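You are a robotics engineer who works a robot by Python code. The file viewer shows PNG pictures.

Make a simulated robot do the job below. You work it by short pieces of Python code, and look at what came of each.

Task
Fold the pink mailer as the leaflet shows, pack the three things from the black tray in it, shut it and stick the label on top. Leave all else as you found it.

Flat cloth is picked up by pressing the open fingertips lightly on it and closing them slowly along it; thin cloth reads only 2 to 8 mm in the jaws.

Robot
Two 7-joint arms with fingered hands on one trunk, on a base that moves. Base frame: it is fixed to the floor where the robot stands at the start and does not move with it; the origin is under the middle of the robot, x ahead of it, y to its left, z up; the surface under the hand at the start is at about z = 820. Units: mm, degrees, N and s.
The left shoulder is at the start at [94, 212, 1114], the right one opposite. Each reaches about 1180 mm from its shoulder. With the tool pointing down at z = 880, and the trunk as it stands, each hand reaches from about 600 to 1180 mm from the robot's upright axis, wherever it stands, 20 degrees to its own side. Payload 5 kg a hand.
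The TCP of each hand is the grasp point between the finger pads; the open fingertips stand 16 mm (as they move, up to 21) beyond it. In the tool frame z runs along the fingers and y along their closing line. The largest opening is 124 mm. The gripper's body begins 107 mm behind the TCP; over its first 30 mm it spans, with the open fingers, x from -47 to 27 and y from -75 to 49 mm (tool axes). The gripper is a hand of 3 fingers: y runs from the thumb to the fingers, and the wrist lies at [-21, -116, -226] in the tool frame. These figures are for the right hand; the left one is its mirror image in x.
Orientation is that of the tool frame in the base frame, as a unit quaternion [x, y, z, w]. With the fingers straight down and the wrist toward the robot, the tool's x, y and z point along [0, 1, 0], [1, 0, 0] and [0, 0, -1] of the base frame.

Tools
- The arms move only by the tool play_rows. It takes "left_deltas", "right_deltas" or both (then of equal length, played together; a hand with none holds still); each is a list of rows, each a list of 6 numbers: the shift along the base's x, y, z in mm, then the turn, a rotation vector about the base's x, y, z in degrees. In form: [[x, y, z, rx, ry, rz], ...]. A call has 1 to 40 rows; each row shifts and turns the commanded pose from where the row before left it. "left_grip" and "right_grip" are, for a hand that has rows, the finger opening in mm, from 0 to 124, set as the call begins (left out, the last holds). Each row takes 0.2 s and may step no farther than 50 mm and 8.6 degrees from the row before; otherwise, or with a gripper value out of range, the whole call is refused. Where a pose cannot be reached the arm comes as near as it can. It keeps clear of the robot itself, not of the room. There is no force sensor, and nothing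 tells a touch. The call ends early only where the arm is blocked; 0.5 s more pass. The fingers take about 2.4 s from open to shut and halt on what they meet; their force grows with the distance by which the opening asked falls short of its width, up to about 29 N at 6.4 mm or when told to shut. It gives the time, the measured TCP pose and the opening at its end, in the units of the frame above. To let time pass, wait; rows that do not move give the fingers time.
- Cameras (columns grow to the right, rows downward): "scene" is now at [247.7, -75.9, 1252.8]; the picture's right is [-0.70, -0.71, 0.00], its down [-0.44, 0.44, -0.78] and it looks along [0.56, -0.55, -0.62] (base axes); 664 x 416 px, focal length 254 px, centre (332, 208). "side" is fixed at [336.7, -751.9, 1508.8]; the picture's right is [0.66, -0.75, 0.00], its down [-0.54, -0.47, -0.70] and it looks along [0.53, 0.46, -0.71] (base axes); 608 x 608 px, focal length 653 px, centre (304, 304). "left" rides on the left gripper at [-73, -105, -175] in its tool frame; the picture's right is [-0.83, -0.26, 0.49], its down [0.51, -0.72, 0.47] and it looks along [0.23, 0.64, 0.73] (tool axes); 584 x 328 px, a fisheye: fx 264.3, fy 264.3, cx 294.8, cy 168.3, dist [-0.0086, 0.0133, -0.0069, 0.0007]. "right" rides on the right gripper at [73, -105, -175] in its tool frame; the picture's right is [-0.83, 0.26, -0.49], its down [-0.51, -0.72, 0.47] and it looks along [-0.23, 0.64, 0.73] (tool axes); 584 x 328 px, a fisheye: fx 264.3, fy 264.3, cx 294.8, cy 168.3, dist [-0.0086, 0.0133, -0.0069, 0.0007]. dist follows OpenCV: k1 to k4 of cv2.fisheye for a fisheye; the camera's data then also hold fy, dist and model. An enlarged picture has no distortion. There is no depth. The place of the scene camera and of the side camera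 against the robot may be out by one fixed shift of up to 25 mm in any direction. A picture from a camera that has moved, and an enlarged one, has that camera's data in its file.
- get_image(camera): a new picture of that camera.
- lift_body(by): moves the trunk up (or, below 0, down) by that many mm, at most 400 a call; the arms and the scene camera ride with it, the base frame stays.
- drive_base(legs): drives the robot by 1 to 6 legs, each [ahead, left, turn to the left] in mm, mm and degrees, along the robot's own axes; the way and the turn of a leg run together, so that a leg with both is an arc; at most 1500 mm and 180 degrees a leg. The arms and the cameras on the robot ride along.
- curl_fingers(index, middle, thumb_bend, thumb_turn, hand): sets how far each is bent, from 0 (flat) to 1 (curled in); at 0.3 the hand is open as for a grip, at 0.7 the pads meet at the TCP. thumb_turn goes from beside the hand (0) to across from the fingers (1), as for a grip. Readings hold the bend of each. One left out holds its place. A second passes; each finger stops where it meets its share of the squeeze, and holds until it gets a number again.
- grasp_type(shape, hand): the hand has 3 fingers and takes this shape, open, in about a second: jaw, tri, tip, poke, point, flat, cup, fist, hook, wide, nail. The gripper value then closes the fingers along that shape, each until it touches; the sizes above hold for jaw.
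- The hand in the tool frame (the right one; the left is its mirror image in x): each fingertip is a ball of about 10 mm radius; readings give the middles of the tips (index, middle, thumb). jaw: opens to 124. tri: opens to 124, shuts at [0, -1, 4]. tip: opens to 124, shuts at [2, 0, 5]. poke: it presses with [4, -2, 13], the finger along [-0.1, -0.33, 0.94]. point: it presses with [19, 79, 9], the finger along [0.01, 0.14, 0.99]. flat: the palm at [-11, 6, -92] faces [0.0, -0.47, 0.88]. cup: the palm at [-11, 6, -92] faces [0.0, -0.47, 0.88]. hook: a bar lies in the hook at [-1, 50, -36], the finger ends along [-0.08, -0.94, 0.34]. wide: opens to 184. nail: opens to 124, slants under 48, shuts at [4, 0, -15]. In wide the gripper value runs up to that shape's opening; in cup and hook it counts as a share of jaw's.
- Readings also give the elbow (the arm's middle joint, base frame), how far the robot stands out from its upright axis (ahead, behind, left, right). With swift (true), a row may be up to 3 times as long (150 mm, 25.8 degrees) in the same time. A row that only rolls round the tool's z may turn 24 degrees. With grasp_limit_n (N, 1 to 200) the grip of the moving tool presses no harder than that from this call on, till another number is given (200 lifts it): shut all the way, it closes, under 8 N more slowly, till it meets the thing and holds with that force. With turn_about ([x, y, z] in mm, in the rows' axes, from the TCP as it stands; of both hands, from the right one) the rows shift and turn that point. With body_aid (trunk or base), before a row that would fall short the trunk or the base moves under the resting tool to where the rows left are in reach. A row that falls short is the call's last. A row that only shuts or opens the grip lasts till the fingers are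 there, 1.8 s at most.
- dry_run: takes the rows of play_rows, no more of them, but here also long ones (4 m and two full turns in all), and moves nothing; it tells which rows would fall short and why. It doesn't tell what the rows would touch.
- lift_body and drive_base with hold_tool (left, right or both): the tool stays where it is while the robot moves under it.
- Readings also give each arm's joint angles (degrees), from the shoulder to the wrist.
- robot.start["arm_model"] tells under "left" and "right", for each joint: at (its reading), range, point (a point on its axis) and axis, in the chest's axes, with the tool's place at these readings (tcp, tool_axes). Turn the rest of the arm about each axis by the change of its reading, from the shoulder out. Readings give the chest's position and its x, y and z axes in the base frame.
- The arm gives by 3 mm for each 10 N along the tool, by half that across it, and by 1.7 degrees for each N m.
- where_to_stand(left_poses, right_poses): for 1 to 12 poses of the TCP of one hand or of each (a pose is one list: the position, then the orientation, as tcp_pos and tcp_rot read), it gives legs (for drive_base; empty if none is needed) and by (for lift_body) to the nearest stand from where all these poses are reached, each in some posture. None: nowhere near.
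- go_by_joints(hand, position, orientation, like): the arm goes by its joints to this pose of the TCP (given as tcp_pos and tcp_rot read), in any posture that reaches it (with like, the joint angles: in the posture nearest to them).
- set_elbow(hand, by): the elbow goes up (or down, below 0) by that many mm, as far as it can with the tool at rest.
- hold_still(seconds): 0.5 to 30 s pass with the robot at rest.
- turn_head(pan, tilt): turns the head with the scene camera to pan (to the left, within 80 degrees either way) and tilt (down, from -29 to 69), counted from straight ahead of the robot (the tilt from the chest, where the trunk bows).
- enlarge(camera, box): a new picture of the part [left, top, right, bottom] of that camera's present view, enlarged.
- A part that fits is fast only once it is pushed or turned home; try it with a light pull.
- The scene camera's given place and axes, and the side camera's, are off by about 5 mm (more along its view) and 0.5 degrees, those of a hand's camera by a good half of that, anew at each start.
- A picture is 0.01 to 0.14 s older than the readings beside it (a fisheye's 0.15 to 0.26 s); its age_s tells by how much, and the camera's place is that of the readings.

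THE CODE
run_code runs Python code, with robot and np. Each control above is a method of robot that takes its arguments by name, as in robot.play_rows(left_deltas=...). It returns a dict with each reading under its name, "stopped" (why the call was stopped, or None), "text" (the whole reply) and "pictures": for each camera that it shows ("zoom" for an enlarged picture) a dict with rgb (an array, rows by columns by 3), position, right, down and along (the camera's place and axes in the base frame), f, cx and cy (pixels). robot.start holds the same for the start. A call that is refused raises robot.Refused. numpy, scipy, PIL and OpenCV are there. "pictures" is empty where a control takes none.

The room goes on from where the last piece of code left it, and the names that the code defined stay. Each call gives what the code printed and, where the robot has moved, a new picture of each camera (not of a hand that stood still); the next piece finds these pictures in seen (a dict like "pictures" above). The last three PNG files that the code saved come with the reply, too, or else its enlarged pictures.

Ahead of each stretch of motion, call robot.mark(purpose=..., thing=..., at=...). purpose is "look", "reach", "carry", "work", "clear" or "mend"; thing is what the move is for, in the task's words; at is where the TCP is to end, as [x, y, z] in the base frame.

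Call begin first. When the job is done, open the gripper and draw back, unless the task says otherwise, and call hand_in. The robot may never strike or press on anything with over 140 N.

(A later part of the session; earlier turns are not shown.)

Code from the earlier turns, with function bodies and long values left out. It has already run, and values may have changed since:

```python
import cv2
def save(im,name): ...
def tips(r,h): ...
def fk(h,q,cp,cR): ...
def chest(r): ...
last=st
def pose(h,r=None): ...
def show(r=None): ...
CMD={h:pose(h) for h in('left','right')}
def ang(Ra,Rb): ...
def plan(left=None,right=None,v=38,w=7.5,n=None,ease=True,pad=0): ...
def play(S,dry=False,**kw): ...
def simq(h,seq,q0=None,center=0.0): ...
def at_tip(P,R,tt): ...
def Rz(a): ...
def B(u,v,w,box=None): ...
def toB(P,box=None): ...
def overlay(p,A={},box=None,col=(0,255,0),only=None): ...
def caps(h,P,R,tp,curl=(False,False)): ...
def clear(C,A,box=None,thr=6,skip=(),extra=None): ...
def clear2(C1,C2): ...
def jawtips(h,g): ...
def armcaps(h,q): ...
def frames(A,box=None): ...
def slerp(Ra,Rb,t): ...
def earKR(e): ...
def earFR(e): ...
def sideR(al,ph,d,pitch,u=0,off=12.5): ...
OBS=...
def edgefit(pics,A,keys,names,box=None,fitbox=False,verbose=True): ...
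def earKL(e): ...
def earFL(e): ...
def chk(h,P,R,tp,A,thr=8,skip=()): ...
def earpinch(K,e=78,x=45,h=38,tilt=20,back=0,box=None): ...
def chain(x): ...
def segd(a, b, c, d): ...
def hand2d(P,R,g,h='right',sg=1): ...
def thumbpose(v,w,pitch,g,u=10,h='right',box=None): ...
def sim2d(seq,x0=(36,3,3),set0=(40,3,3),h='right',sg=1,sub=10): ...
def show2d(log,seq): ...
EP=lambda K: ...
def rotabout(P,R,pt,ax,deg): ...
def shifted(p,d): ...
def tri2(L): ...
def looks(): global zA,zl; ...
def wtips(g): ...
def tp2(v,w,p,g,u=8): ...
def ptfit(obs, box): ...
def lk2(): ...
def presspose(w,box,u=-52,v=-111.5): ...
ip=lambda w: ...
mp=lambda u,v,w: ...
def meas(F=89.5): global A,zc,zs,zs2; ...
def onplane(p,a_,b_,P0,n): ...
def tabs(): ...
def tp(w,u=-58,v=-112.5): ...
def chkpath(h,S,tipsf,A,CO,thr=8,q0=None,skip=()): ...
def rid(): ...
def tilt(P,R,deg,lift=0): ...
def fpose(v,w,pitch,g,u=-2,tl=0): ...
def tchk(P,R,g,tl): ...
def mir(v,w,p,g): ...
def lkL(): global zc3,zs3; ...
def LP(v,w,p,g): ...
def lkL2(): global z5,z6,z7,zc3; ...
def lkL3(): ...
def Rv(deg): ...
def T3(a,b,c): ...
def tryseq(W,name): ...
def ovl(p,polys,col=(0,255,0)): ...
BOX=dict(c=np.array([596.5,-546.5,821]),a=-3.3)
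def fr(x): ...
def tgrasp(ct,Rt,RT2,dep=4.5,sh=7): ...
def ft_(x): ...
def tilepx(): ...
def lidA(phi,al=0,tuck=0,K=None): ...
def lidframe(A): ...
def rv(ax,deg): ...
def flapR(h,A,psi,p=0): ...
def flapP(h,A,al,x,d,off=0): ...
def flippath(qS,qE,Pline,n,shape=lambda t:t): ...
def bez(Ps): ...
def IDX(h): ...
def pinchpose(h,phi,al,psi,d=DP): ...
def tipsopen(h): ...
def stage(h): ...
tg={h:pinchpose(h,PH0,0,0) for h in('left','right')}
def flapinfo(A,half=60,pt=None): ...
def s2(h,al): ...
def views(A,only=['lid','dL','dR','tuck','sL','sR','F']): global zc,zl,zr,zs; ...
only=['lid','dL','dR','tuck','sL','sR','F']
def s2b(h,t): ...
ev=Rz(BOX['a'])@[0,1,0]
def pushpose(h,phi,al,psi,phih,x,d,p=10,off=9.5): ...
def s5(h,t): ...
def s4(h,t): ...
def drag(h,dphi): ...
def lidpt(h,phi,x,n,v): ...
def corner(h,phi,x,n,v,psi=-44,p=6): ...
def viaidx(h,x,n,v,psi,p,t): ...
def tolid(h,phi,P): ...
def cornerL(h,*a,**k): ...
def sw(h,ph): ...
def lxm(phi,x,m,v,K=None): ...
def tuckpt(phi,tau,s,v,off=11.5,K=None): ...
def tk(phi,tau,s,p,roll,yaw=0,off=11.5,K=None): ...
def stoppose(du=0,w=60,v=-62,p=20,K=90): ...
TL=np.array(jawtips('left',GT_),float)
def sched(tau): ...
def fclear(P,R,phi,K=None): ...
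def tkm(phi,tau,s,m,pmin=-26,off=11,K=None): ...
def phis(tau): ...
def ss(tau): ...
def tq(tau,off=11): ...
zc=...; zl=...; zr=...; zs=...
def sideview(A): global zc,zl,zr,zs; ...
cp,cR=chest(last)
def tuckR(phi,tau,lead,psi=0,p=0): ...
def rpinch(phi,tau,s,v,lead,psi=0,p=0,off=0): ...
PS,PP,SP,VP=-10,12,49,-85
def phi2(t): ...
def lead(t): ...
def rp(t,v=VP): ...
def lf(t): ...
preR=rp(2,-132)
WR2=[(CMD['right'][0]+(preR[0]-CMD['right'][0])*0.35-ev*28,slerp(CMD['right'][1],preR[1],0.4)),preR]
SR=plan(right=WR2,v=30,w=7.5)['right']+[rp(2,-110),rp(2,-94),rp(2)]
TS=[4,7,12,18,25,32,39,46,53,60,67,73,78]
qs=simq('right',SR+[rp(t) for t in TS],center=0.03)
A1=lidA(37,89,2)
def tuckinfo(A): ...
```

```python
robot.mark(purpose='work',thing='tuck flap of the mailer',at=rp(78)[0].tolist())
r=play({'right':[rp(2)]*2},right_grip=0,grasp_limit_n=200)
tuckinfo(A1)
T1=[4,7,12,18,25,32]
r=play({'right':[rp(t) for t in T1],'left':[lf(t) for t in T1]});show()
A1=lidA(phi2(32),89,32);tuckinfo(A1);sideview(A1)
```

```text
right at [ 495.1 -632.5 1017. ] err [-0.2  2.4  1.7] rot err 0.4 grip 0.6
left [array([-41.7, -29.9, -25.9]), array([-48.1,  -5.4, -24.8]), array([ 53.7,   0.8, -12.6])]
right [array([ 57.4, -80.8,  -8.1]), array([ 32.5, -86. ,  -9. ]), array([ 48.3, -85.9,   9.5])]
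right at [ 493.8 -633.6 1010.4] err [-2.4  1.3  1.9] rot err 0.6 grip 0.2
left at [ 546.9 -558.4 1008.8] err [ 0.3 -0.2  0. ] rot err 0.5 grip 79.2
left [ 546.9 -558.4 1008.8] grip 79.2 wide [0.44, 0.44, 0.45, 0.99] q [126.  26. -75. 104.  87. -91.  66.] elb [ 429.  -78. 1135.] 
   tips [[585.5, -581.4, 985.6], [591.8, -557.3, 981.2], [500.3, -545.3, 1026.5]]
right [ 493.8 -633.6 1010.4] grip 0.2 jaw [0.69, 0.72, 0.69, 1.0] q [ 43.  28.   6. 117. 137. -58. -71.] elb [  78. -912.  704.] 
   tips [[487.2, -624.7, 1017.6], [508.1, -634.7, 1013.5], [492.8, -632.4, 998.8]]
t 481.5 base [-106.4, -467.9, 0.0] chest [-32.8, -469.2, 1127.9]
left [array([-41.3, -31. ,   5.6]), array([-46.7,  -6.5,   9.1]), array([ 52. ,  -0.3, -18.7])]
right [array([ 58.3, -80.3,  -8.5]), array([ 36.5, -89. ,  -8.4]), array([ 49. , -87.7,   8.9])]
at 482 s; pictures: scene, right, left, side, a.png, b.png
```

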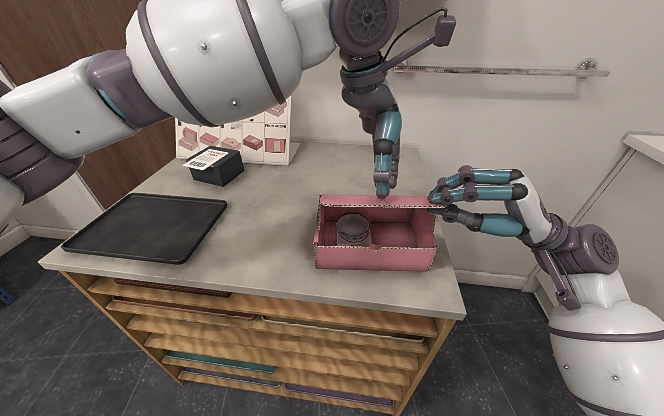

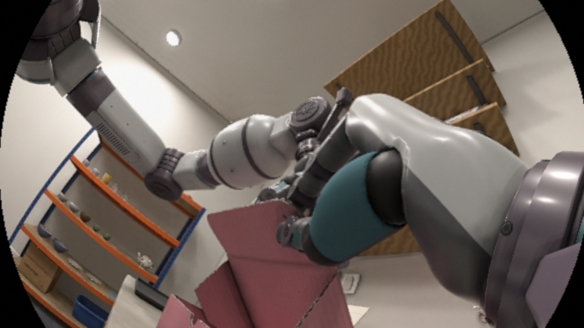

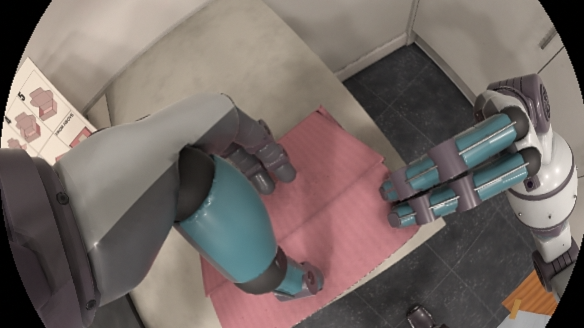

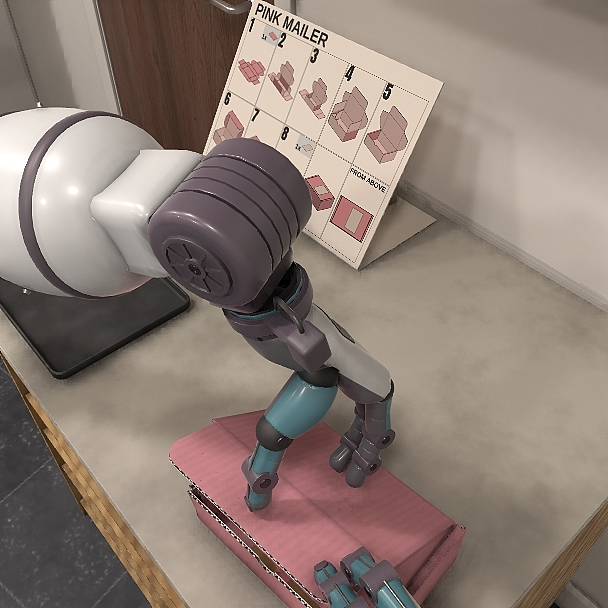

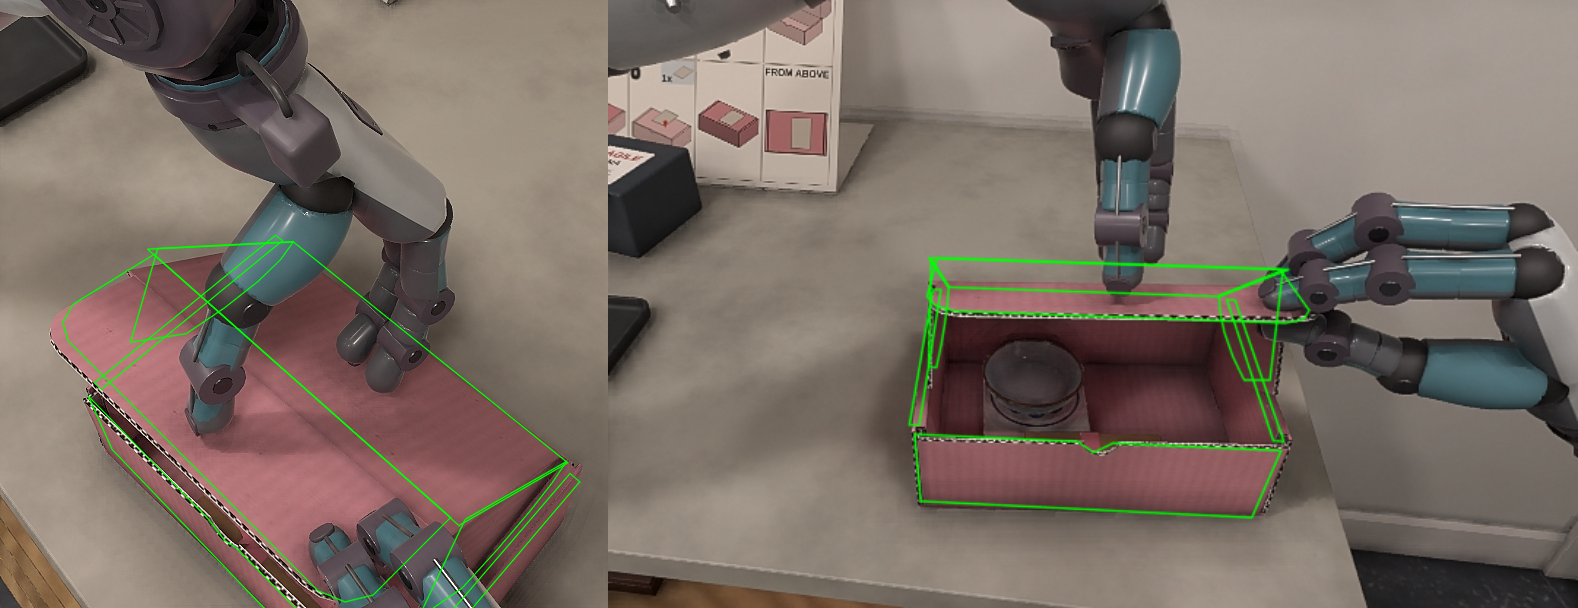

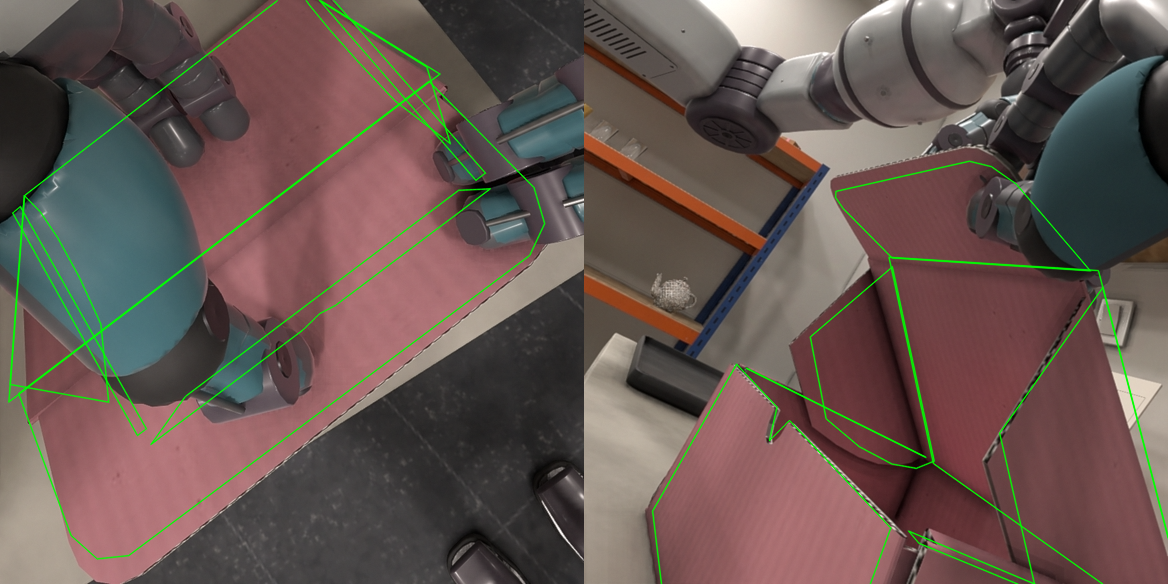

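```python
b0=dict(c=BOX['c']+[2,0,0],a=BOX['a']+1.5)
for pics in([zs],[zl],[zr],[zs,zl,zr]):
    a,b=edgefit(pics,lidA(37,88,16),['lid','tuck'],['lid','tuck','dL','dR','F','oR'],box=b0,fitbox=True,verbose=False);print(round(180-a['K']-a['lid'],1),round(a['tuck'],1),b)
save(np.hstack([overlay(zs,a,b,only=only),cv2.resize(overlay(zc,a,b,only=only),(970,608))]),'a.png')
save(np.hstack([cv2.resize(overlay(z,a,b,only=only),(int(584*z['rgb'].shape[1]/z['rgb'].shape[0]),584)) for z in(zl,zr)]),'b.png')
T=np.linalg.inv(frames(a,b)['tuck'])
for h in tg: print(h,[((T@np.r_[t,1])[:3]-[301.5,0,1.35]).round(1) for t in np.array(tips(last,h))])
```

```text
37.2 15.9 {'c': array([ 579.6, -548.2,  821. ]), 'a': np.float64(-2.0663778370926216)}
39.2 18.8 {'c': array([ 578.1, -549.4,  821. ]), 'a': np.float64(-2.557916956803977)}
39.0 14.3 {'c': array([ 578.5, -548.2,  821. ]), 'a': np.float64(-3.4154544734212586)}
37.1 14.4 {'c': array([ 579.4, -548.8,  821. ]), 'a': np.float64(-2.3400344632351486)}
left [array([-44.7, -32.4, -16.3]), array([-51.2,  -8. , -14.3]), array([ 51. ,   0.2, -20.7])]
right [array([ 56.6, -79.6,  -8.8]), array([ 35.5, -88.8, -13.2]), array([ 44. , -87.1,   6.4])]
at 482 s; pictures: a.png, b.png
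```

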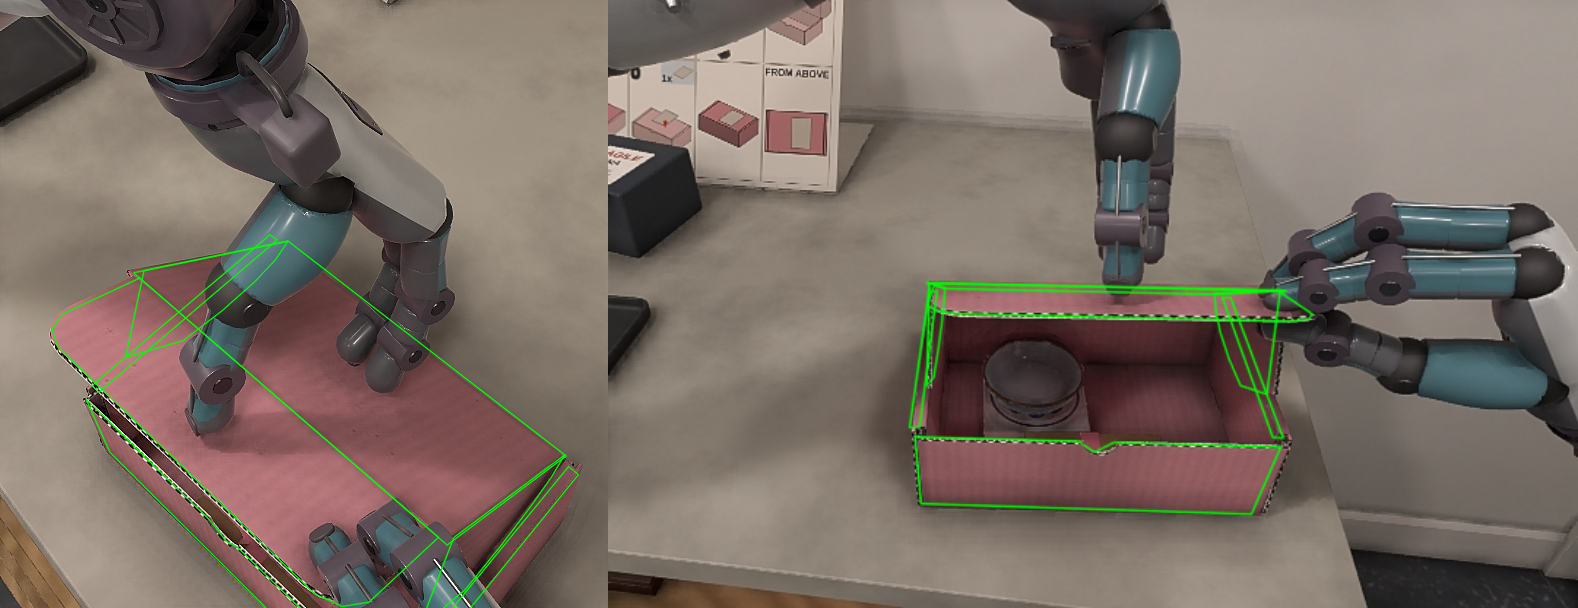

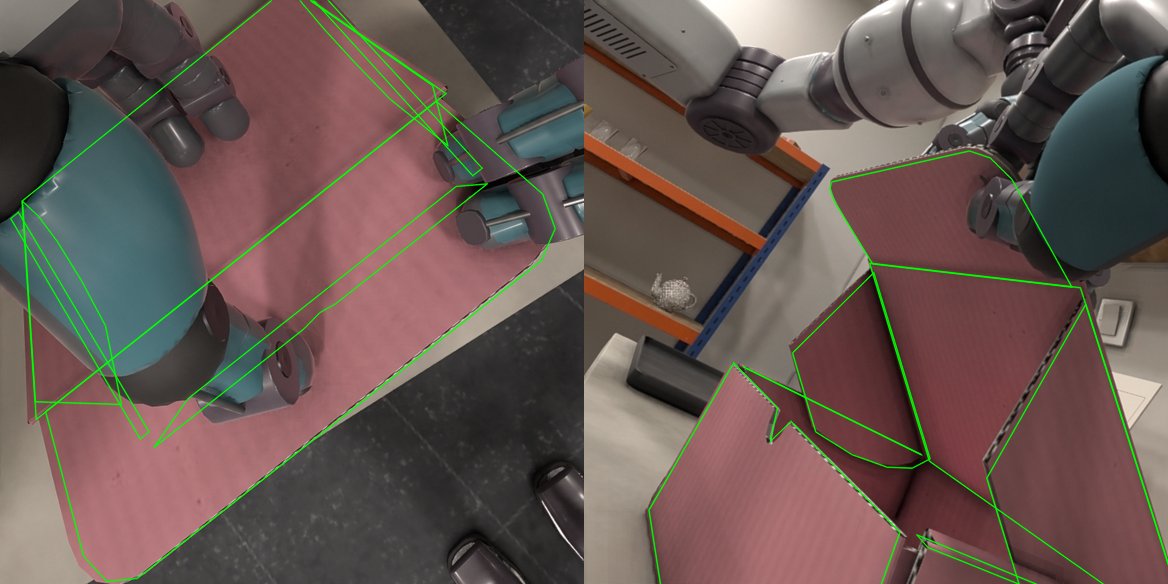

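```python
BOX['c']=np.array([579.3,-548.8,821]);BOX['a']=-2.4;ev=Rz(BOX['a'])@[0,1,0];eu=Rz(BOX['a'])@[1,0,0]
def phi3(t): return np.interp(t,[15.5,45,75],[37.5,39.5,41])
def rp0(t): return rpinch(phi3(t),t,49.5,-84,np.interp(t,[15.5,45,75],[24.5,27,27]),PS,PP)
OFFR=CMD['right'][0]-rp0(15.5)[0];print(OFFR.round(1),ang(CMD['right'][1],rp0(15.5)[1]))
def rp(t): P,R=rp0(t);return P+OFFR,R
def lf(t): return tkm(phi3(t),t,np.interp(t,[15.5,75],[52,49]),17,off=np.interp(t,[15.5,30],[20,18]))[0]
print((lf(15.5)[0]-CMD['left'][0]).round(1),ang(lf(15.5)[1],CMD['left'][1]))
T2=[18,24,31,38,43,45];T3=[50,57,64,71,75]
r=play({'right':[rp(t) for t in T2+T3],'left':[lf(t) for t in T2+T3]},dry=True)
r=play({'right':[rp(t) for t in T2],'left':[lf(t) for t in T2]});show()
A1=lidA(phi3(45),89,45);tuckinfo(A1);sideview(A1)
a,b=edgefit([zs,zl,zr],A1,['lid','tuck'],['lid','tuck','dL','dR','F','oR'],box=BOX,fitbox=True,verbose=False);print(round(180-a['K']-a['lid'],1),round(a['tuck'],1),b)
```

```text
[ 3.9 -0.7  0.3] 1.362569756470245
[-1.2  0.6 -0.4] 2.3223988955769483
every row is in reach
left fingertips at the last pose, as now bent (base frame): [[589.0, -578.0, 978.0], [596.0, -555.0, 975.0], [495.0, -544.0, 984.0]]
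right fingertips at the last pose, as now bent (base frame): [[494.0, -625.0, 969.0], [509.0, -634.0, 985.0], [513.0, -633.0, 964.0]]
right at [ 493.  -633.   990.9] err [-2.3  1.9  0.8] rot err 0.4 grip 0.2
left at [ 539.6 -556.   996.3] err [-0.5  1.4 -0.6] rot err 0.4 grip 79.2
left [ 539.6 -556.   996.3] grip 79.2 wide [0.44, 0.44, 0.45, 0.99] q [126.  28. -77. 111.  78. -88.  71.] elb [ 422.  -63. 1137.] 
   tips [[581.9, -578.3, 979.9], [588.3, -554.1, 976.3], [490.5, -543.9, 1006.1]]
right [ 493.  -633.   990.9] grip 0.2 jaw [0.69, 0.73, 0.69, 1.0] q [ 48.  21.   9. 110. 139. -78. -96.] elb [ 119. -855.  690.] 
   tips [[482.7, -623.8, 995.0], [504.8, -635.7, 999.5], [497.8, -632.1, 980.2]]
t 483.2 base [-106.5, -467.9, 0.0] chest [-32.8, -469.3, 1127.7]
left [array([-38.6, -29.4,  16.7]), array([-43.6,  -4.9,  20.8]), array([ 51.3,   1.2, -18.3])]
right [array([ 56.8, -79. ,  -7.6]), array([ 33.8, -89.9, -10. ]), array([ 42.8, -86.6,   8.5])]
38.8 40.5 {'c': array([ 579.1, -549.9,  821. ]), 'a': np.float64(-1.0986035392917863)}
at 483 s; pictures: scene, right, left, side, a.png, b.png
```

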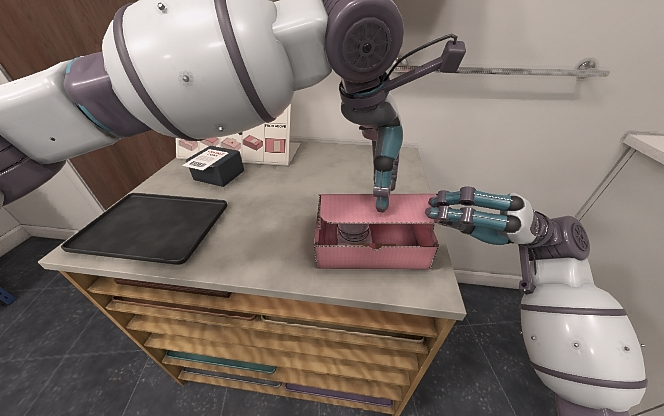

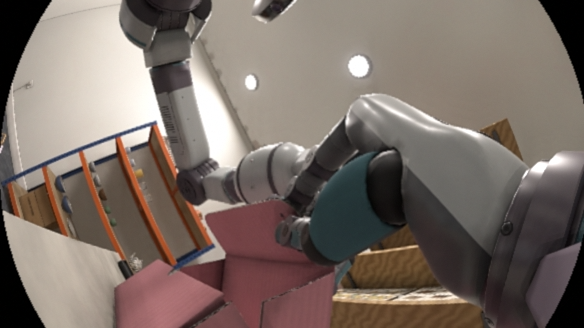

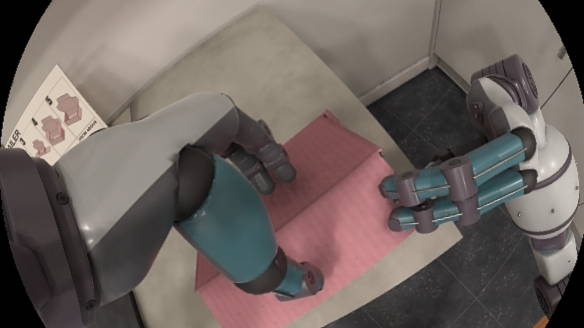

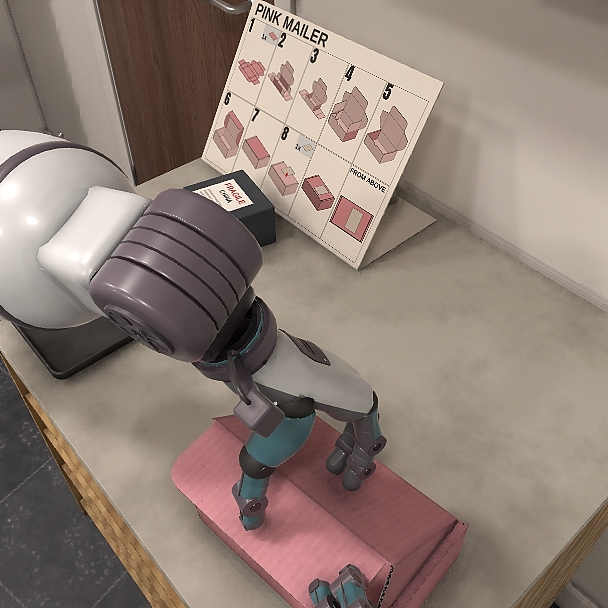

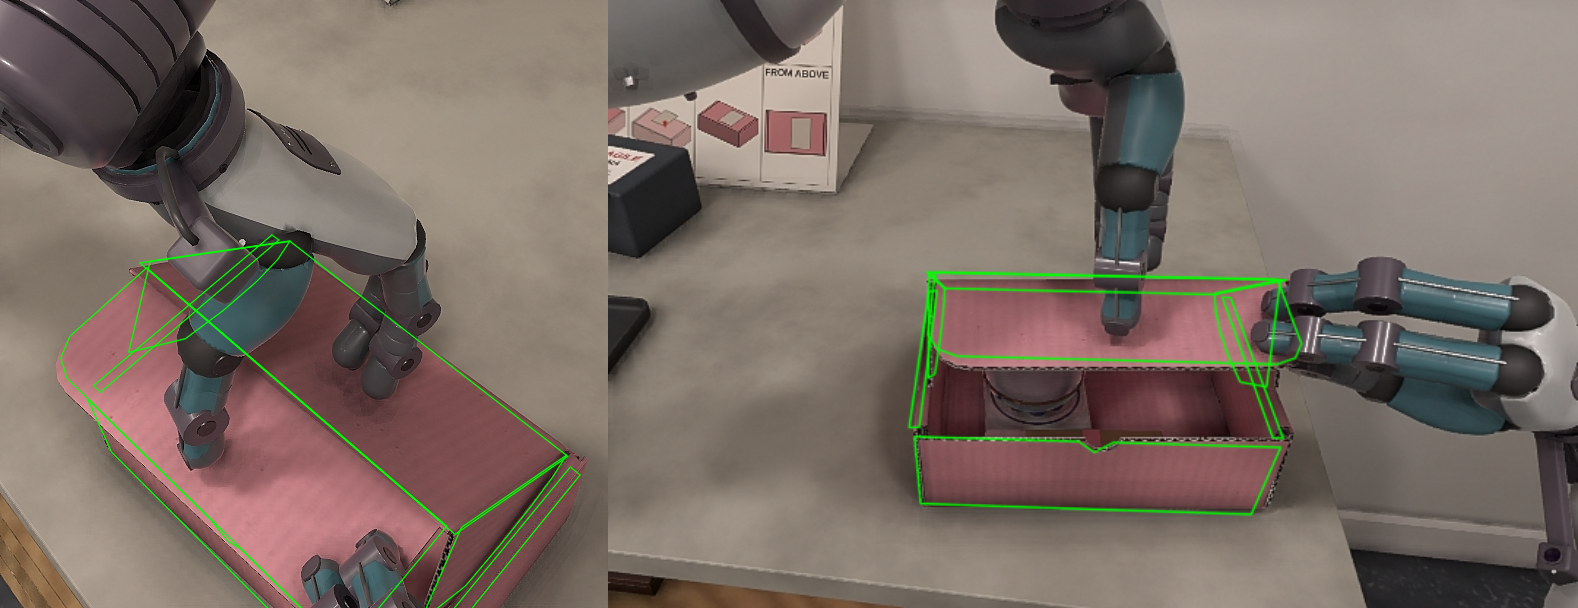

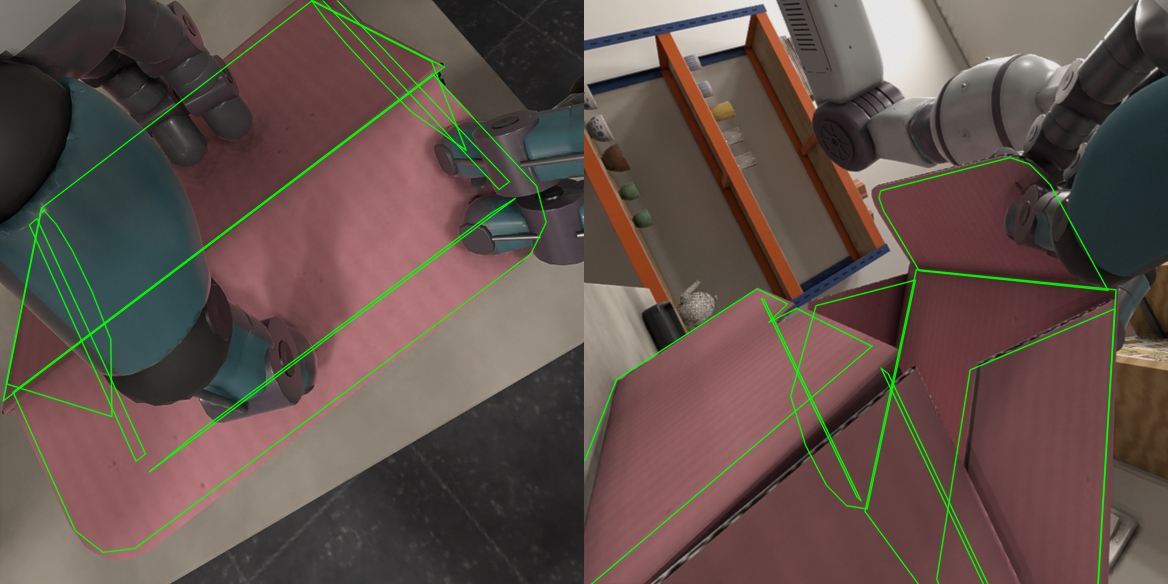

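```python
BOX['c']=np.array([579.3,-549.7,821]);BOX['a']=-1.3;ev=Rz(BOX['a'])@[0,1,0];eu=Rz(BOX['a'])@[1,0,0]
def phi4(t): return np.interp(t,[42,74],[38.8,38])
def rp0(t): return rpinch(phi4(t),t,49.5,-84,29,PS,PP)
OFFR=CMD['right'][0]-rp0(42)[0];print(OFFR.round(1),ang(CMD['right'][1],rp0(42)[1]))
def rp(t): P,R=rp0(t);return P+OFFR,R
def lf(t,off=None): return tkm(phi4(t),t,np.interp(t,[42,74],[51,48]),np.interp(t,[42,74],[18,15]),off=off or np.interp(t,[42,74],[18,15]))[0]
print((lf(42)[0]-CMD['left'][0]).round(1),ang(lf(42)[1],CMD['left'][1]))
T3=[45,51,58,65,71,74]
qs=simq('right',[rp(t) for t in T3],center=0.02)
for t,(q,e,m,el) in zip(T3,qs): print(t,q.round(),round(m),clear(caps('right',*rp(t),jawtips('right',3))+armcaps('right',q),lidA(phi4(t),88,t),thr=8,extra=OBS))
S={'right':[rp(t) for t in T3],'left':[lf(t) for t in T3]}
r=play(S,dry=True)
if 'every row is in reach' in r['text']:
    r=play(S);show()
    A1=lidA(phi4(74),89,74);tuckinfo(A1);sideview(A1)
    a,b=edgefit([zs,zl,zr],A1,['lid','tuck'],['lid','tuck','dL','dR','F','oR'],box=BOX,fitbox=True,verbose=False);print(round(180-a['K']-a['lid'],1),round(a['tuck'],1),b)
```

```text
[ 3.5  1.8 -0.2] 1.1401742128195478
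[-0.9 -1.6  0.6] 1.101349810231806
45 [ 49.  19.  10. 108. 138. -82. -97.] 26 {'index2-tuck': 1, 'index3-tuck': 1, 'indextip-tuck': -5, 'middletip-tuck': 7, 'thumb2-tuck': 4, 'thumbtip-tuck': -2}
51 [  50.   17.   10.  107.  137.  -87. -102.] 27 {'index2-tuck': 0, 'index3-tuck': 1, 'indextip-tuck': -6, 'middletip-tuck': 6, 'thumb2-tuck': 4, 'thumbtip-tuck': -1}
58 [  51.   16.   11.  105.  137.  -92. -108.] 23 {'index2-tuck': 0, 'index3-tuck': 0, 'indextip-tuck': -6, 'middletip-tuck': 6, 'thumb2-tuck': 5, 'thumbtip-tuck': -1}
65 [  53.   15.   11.  103.  136.  -96. -114.] 19 {'index2-tuck': -1, 'index3-tuck': 0, 'indextip-tuck': -6, 'middletip-tuck': 6, 'thumb2-tuck': 5, 'thumbtip-tuck': -1}
71 [  54.   15.   11.  102.  135. -100. -119.] 15 {'index2-tuck': -1, 'index3-tuck': 0, 'indextip-tuck': -7, 'middletip-tuck': 5, 'thumb2-tuck': 5, 'thumb2-dR': 6, 'thumbtip-tuck': 0, 'thumbtip-dR': 7}
74 [  54.   15.   11.  102.  135. -101. -122.] 14 {'index2-tuck': -1, 'index3-tuck': 0, 'indextip-tuck': -7, 'middletip-tuck': 5, 'thumb2-tuck': 5, 'thumb2-dR': 3, 'thumbtip-tuck': 0, 'thumbtip-dR': 5}
every row is in reach
left fingertips at the last pose, as now bent (base frame): [[588.0, -579.0, 970.0], [594.0, -556.0, 968.0], [493.0, -546.0, 975.0]]
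right fingertips at the last pose, as now bent (base frame): [[490.0, -625.0, 961.0], [507.0, -635.0, 977.0], [510.0, -632.0, 957.0]]
right at [ 500.4 -632.8  965. ] err [-1.8  2.2  2.5] rot err 0.6 grip 0.2
left at [ 542.9 -558.8  974.9] err [ 0.   0.3 -1. ] rot err 0.5 grip 79.2
left [ 542.9 -558.8  974.9] grip 79.2 wide [0.44, 0.44, 0.45, 0.99] q [126.  29. -80. 119.  63. -86.  78.] elb [ 416.  -54. 1129.] 
   tips [[588.3, -580.3, 968.5], [594.8, -555.9, 966.2], [492.6, -547.7, 973.4]]
right [ 500.4 -632.8  965. ] grip 0.2 jaw [0.69, 0.73, 0.69, 1.0] q [  54.   17.    9.  102.  137.  -99. -123.] elb [ 169. -828.  696.] 
   tips [[489.6, -624.5, 964.2], [506.0, -635.2, 978.6], [509.9, -631.2, 959.3]]
t 484.9 base [-106.4, -467.9, 0.0] chest [-32.4, -469.5, 1127.2]
left [array([-26.6, -30.4,  45.5]), array([-30.1,  -5.9,  50.9]), array([ 48.5,   0. , -15.1])]
right [array([ 54.9, -76.8,  -8.4]), array([ 33. , -87.2, -10.3]), array([ 41.3, -83.1,   7.6])]
36.6 77.2 {'c': array([ 579.9, -550.4,  821. ]), 'a': np.float64(-2.5108916782573663)}
at 485 s; pictures: scene, right, left, side, a.png, b.png
```

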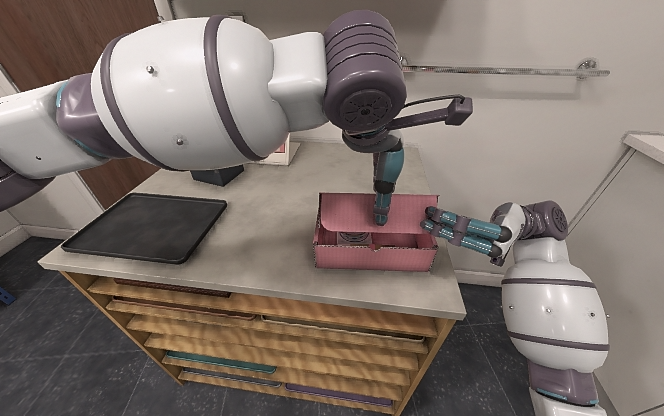

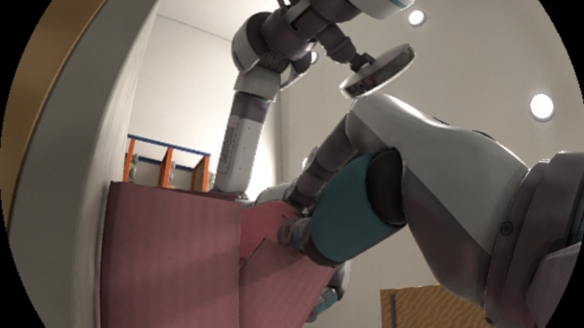

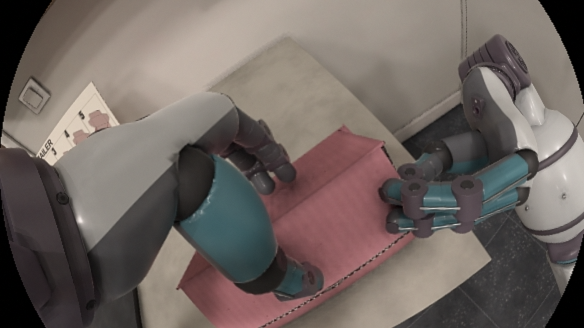

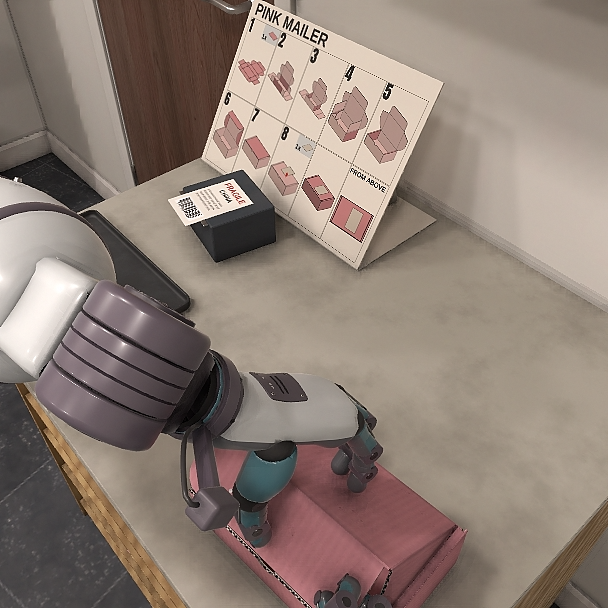

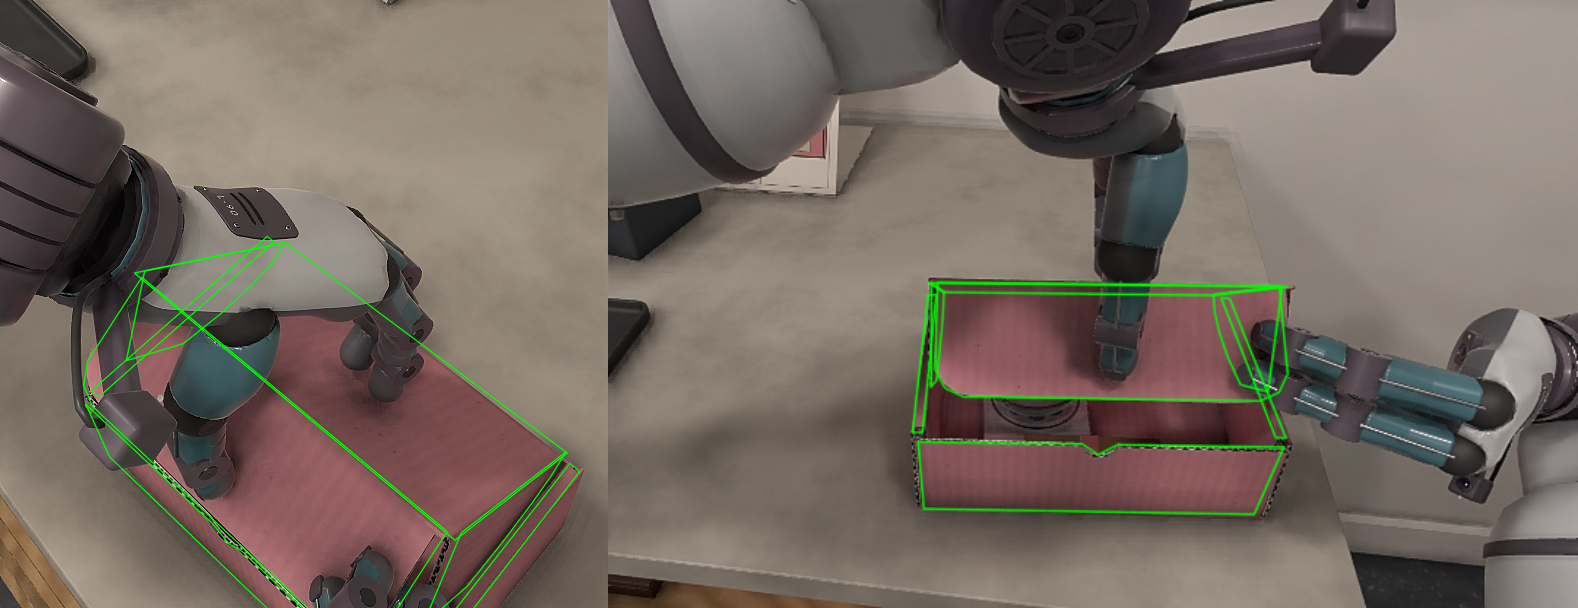

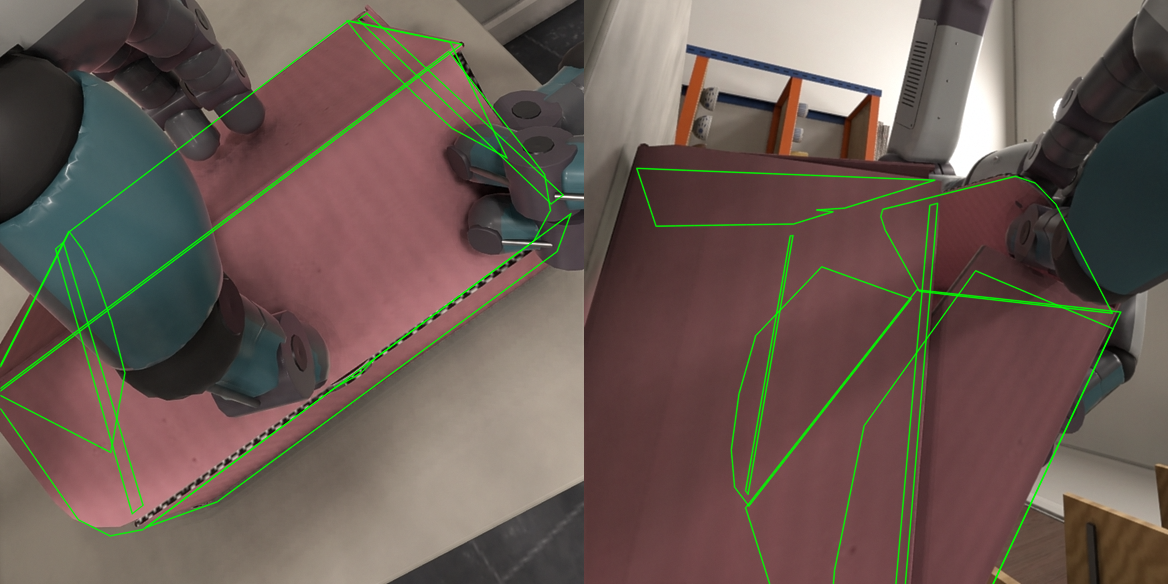

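```python
BOX['c']=np.array([579.6,-550.2,821]);BOX['a']=-2.0;ev=Rz(BOX['a'])@[0,1,0];eu=Rz(BOX['a'])@[1,0,0]
cp,cR=chest(last)
GS=16;TR=np.array(jawtips('right',GS),float)
P0_,R0_=CMD['right'];thumb0=P0_+R0_@[0,-11,4]
def relpose(back,dv,dy=0):
    R=rv(ev,back)@R0_;return at_tip(thumb0+ev*dv+R[:,1]*dy,R,TR[2])
REL=[at_tip(thumb0,rv(ev,3)@R0_,[0,-15,4]),relpose(10,-1),relpose(16,-12),relpose(22,-34),relpose(29,-56)]
def stoppose(du=0,w=55,v=-10,p=20): 
    R=flapR('right',lidA(90),-50,p);return at_tip(B(76.5+1.4+11+du,v,w),R,TR[2])
sp=stoppose(16)
def rr(ph,psi,p): return flapR('right',lidA(ph),psi,p)
WS=[(B(-30,-165,150),rr(0,-20,14)),(B(50,-165,135),rr(40,-32,16)),(B(120,-120,100),rr(72,-44,19)),(sp[0]+eu*10-ev*35+[0,0,12],rr(86,-49,20)),sp]
old=CMD['right'];CMD['right']=REL[-1];SR=plan(right=WS,v=40,w=8.4,ease=False)['right'];CMD['right']=old
seq=REL+SR+[stoppose(6),stoppose(0)]
CL=caps('left',*pose('left'),TL)
for i,((P,R),(q,e,m,el)) in enumerate(zip(seq,simq('right',seq,center=0.02))):
    C=caps('right',P,R,TR if i else jawtips('right',8))+armcaps('right',q)
    print(i,toB(P).round(),q.round(),round(e,1),round(m),el.round(),clear(C,lidA(37.5,88,72),thr=9,extra=OBS),clear2(C,CL))
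r=play({'right':seq},dry=True)
```

```text
0 [-78. -87. 144.] [  53.   17.    9.  103.  137.  -98. -121.] 0.0 17 [ 162. -827.  695.] {'index2-tuck': 5, 'index3-tuck': 6, 'indextip-tuck': -2, 'thumb2-tuck': 5, 'thumb2-dR': 5, 'thumbtip-tuck': 0, 'thumbtip-dR': 6} (58, 'indextip', 'thumbtip')
1 [-80. -87. 148.] [  52.   17.   10.  104.  138.  -94. -115.] 0.0 21 [ 152. -828.  691.] {'indextip-tuck': 8, 'thumb2-tuck': 4, 'thumb2-dR': 6, 'thumbtip-tuck': 0, 'thumbtip-dR': 8} (57, 'indextip', 'thumbtip')
2 [-79. -98. 150.] [  51.   18.   11.  104.  138.  -92. -109.] 0.0 23 [ 145. -833.  690.] {'thumbtip-tuck': 0, 'thumbtip-dR': 8} (68, 'indextip', 'thumbtip')
3 [ -77. -120.  151.] [  50.   19.   13.  104.  139.  -90. -104.] 0.0 25 [ 139. -842.  691.] {'thumbtip-tuck': 9} (90, 'indextip', 'thumbtip')
4 [ -76. -142.  153.] [ 49.  20.  14. 103. 140. -89. -97.] 0.0 24 [ 131. -852.  692.] {} (112, 'indextip', 'thumbtip')
5 [ -66. -147.  152.] [ 49.  21.  15. 104. 138. -85. -90.] 0.0 26 [ 127. -862.  695.] {} (116, 'middletip', 'index2')
6 [ -56. -152.  151.] [ 49.  23.  15. 104. 135. -81. -83.] 0.0 29 [ 123. -874.  699.] {} (113, 'middletip', 'index2')
7 [ -46. -157.  151.] [ 49.  25.  14. 105. 133. -78. -76.] 0.0 31 [ 121. -888.  705.] {} (111, 'middletip', 'index2')
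8 [ -36. -162.  150.] [ 49.  27.  14. 105. 130. -75. -68.] 0.0 34 [ 120. -904.  713.] {} (111, 'middletip', 'index2')
9 [ -23. -165.  149.] [ 50.  29.  12. 105. 127. -73. -61.] 0.0 37 [ 125. -921.  725.] {} (110, 'middletip', 'index2')
10 [  -7. -165.  146.] [ 52.  32.  10. 103. 124. -72. -53.] 0.0 40 [ 137. -937.  740.] {} (106, 'indextip', 'index2')
11 [   9. -165.  143.] [ 55.  34.   6. 101. 122. -71. -46.] 0.0 42 [ 152. -952.  757.] {} (103, 'indextip', 'index2')
12 [  25. -165.  140.] [ 58.  36.   3.  98. 120. -72. -39.] 0.0 43 [ 168. -964.  775.] {} (103, 'indextip', 'index2')
13 [  41. -165.  137.] [ 61.  38.  -1.  95. 118. -73. -32.] 0.0 42 [ 186. -974.  794.] {} (105, 'indextip', 'index2')
14 [  57. -160.  131.] [ 66.  39.  -5.  91. 117. -75. -25.] 0.0 40 [ 208. -977.  812.] {} (106, 'indextip', 'index2')
15 [  75. -149.  123.] [ 71.  38. -10.  86. 116. -78. -20.] 0.0 37 [ 236. -971.  828.] {} (106, 'indextip', 'index2')
16 [  92. -138.  114.] [ 76.  37. -15.  80. 115. -82. -16.] 0.0 33 [ 264. -961.  845.] {} (110, 'indextip', 'indextip')
17 [ 110. -127.  105.] [ 80.  35. -20.  74. 114. -86. -12.] 0.0 29 [ 293. -946.  862.] {} (117, 'indextip', 'indextip')
18 [ 122. -105.   95.] [ 84.  33. -24.  68. 114. -89.  -9.] 0.0 26 [ 318. -927.  874.] {} (120, 'indextip', 'indextip')
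19 [126. -69.  82.] [ 86.  30. -27.  65. 113. -90.  -5.] 0.0 25 [ 335. -903.  875.] {} (112, 'thumbtip', 'indextip')
20 [130. -33.  68.] [ 88.  26. -29.  61. 113. -91.  -3.] 0.0 24 [ 352. -876.  878.] {} (112, 'thumbtip', 'indextip')
21 [120.   2.  56.] [ 87.  24. -31.  61. 113. -90.   0.] 0.0 25 [ 354. -860.  867.] {} (106, 'thumbtip', 'middletip')
22 [110.   2.  56.] [ 86.  25. -31.  64. 114. -89.   2.] 0.0 26 [ 346. -867.  861.] {'thumbtip-K': 3} (99, 'thumbtip', 'middletip')
23 [104.   2.  56.] [ 85.  26. -31.  66. 114. -89.   2.] 0.0 26 [ 341. -871.  858.] {'thumb2-K': 9, 'thumbtip-K': -3} (95, 'thumbtip', 'middletip')
every row is in reach
right fingertips at the last pose, as now bent (base frame): [[683.0, -538.0, 884.0], [686.0, -552.0, 864.0], [673.0, -556.0, 879.0]]
at 485 s; pictures: scene, side
```

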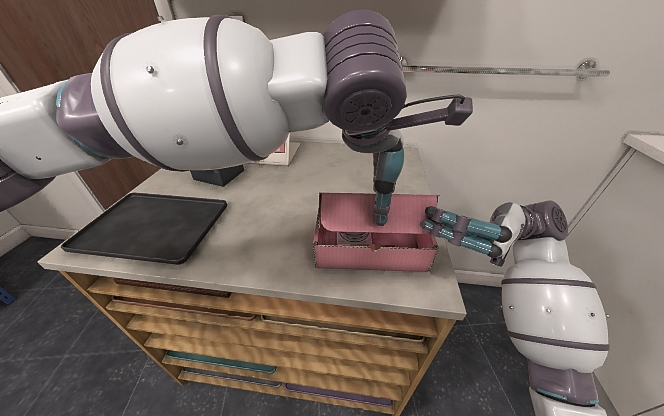

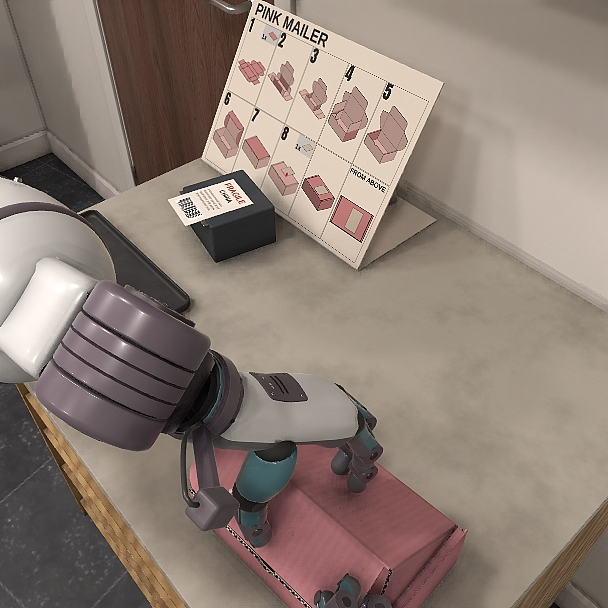

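```python
robot.mark(purpose='clear',thing='tuck flap of the mailer',at=REL[-1][0].tolist())
r=play({'right':REL},right_grip=GS);show()
A1=lidA(37.5,89,71);tuckinfo(A1);sideview(A1)
a,b=edgefit([zs,zl,zc],A1,['lid','tuck'],['lid','tuck','dL','dR','F','oR'],box=BOX,fitbox=True,verbose=False);print(round(180-a['K']-a['lid'],1),round(a['tuck'],1),b)
```

```text
right at [ 496.9 -687.8  975. ] err [-2.1  1.9  1.4] rot err 0.5 grip 18.4
left [ 543.1 -557.2  976.7] grip 80.3 wide [0.44, 0.44, 0.44, 0.99] q [126.  29. -80. 119.  64. -86.  78.] elb [ 416.  -54. 1129.] 
   tips [[588.5, -578.7, 970.2], [595.0, -554.3, 967.9], [493.3, -545.5, 975.0]]
right [ 496.9 -687.8  975. ] grip 18.4 jaw [0.65, 0.65, 0.64, 1.0] q [  49.   23.   12.  103.  143.  -87. -100.] elb [ 125. -878.  699.] 
   tips [[481.8, -677.8, 983.7], [500.3, -684.5, 998.6], [508.9, -687.9, 959.8]]
t 487.2 base [-106.5, -467.9, 0.0] chest [-32.8, -469.4, 1127.6]
left [array([-30.9, -28.1,  42.6]), array([-34.3,  -3.6,  47.6]), array([ 46.7,   1.6, -14.5])]
right [array([  47.7, -130.9,  -25.6]), array([  23.8, -137. ,  -27.6]), array([  38. , -140.1,    9.6])]
37.0 62.5 {'c': array([ 579.6, -549.4,  821. ]), 'a': np.float64(-3.18736441693722)}
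at 487 s; pictures: scene, right, side, a.png, b.png
```

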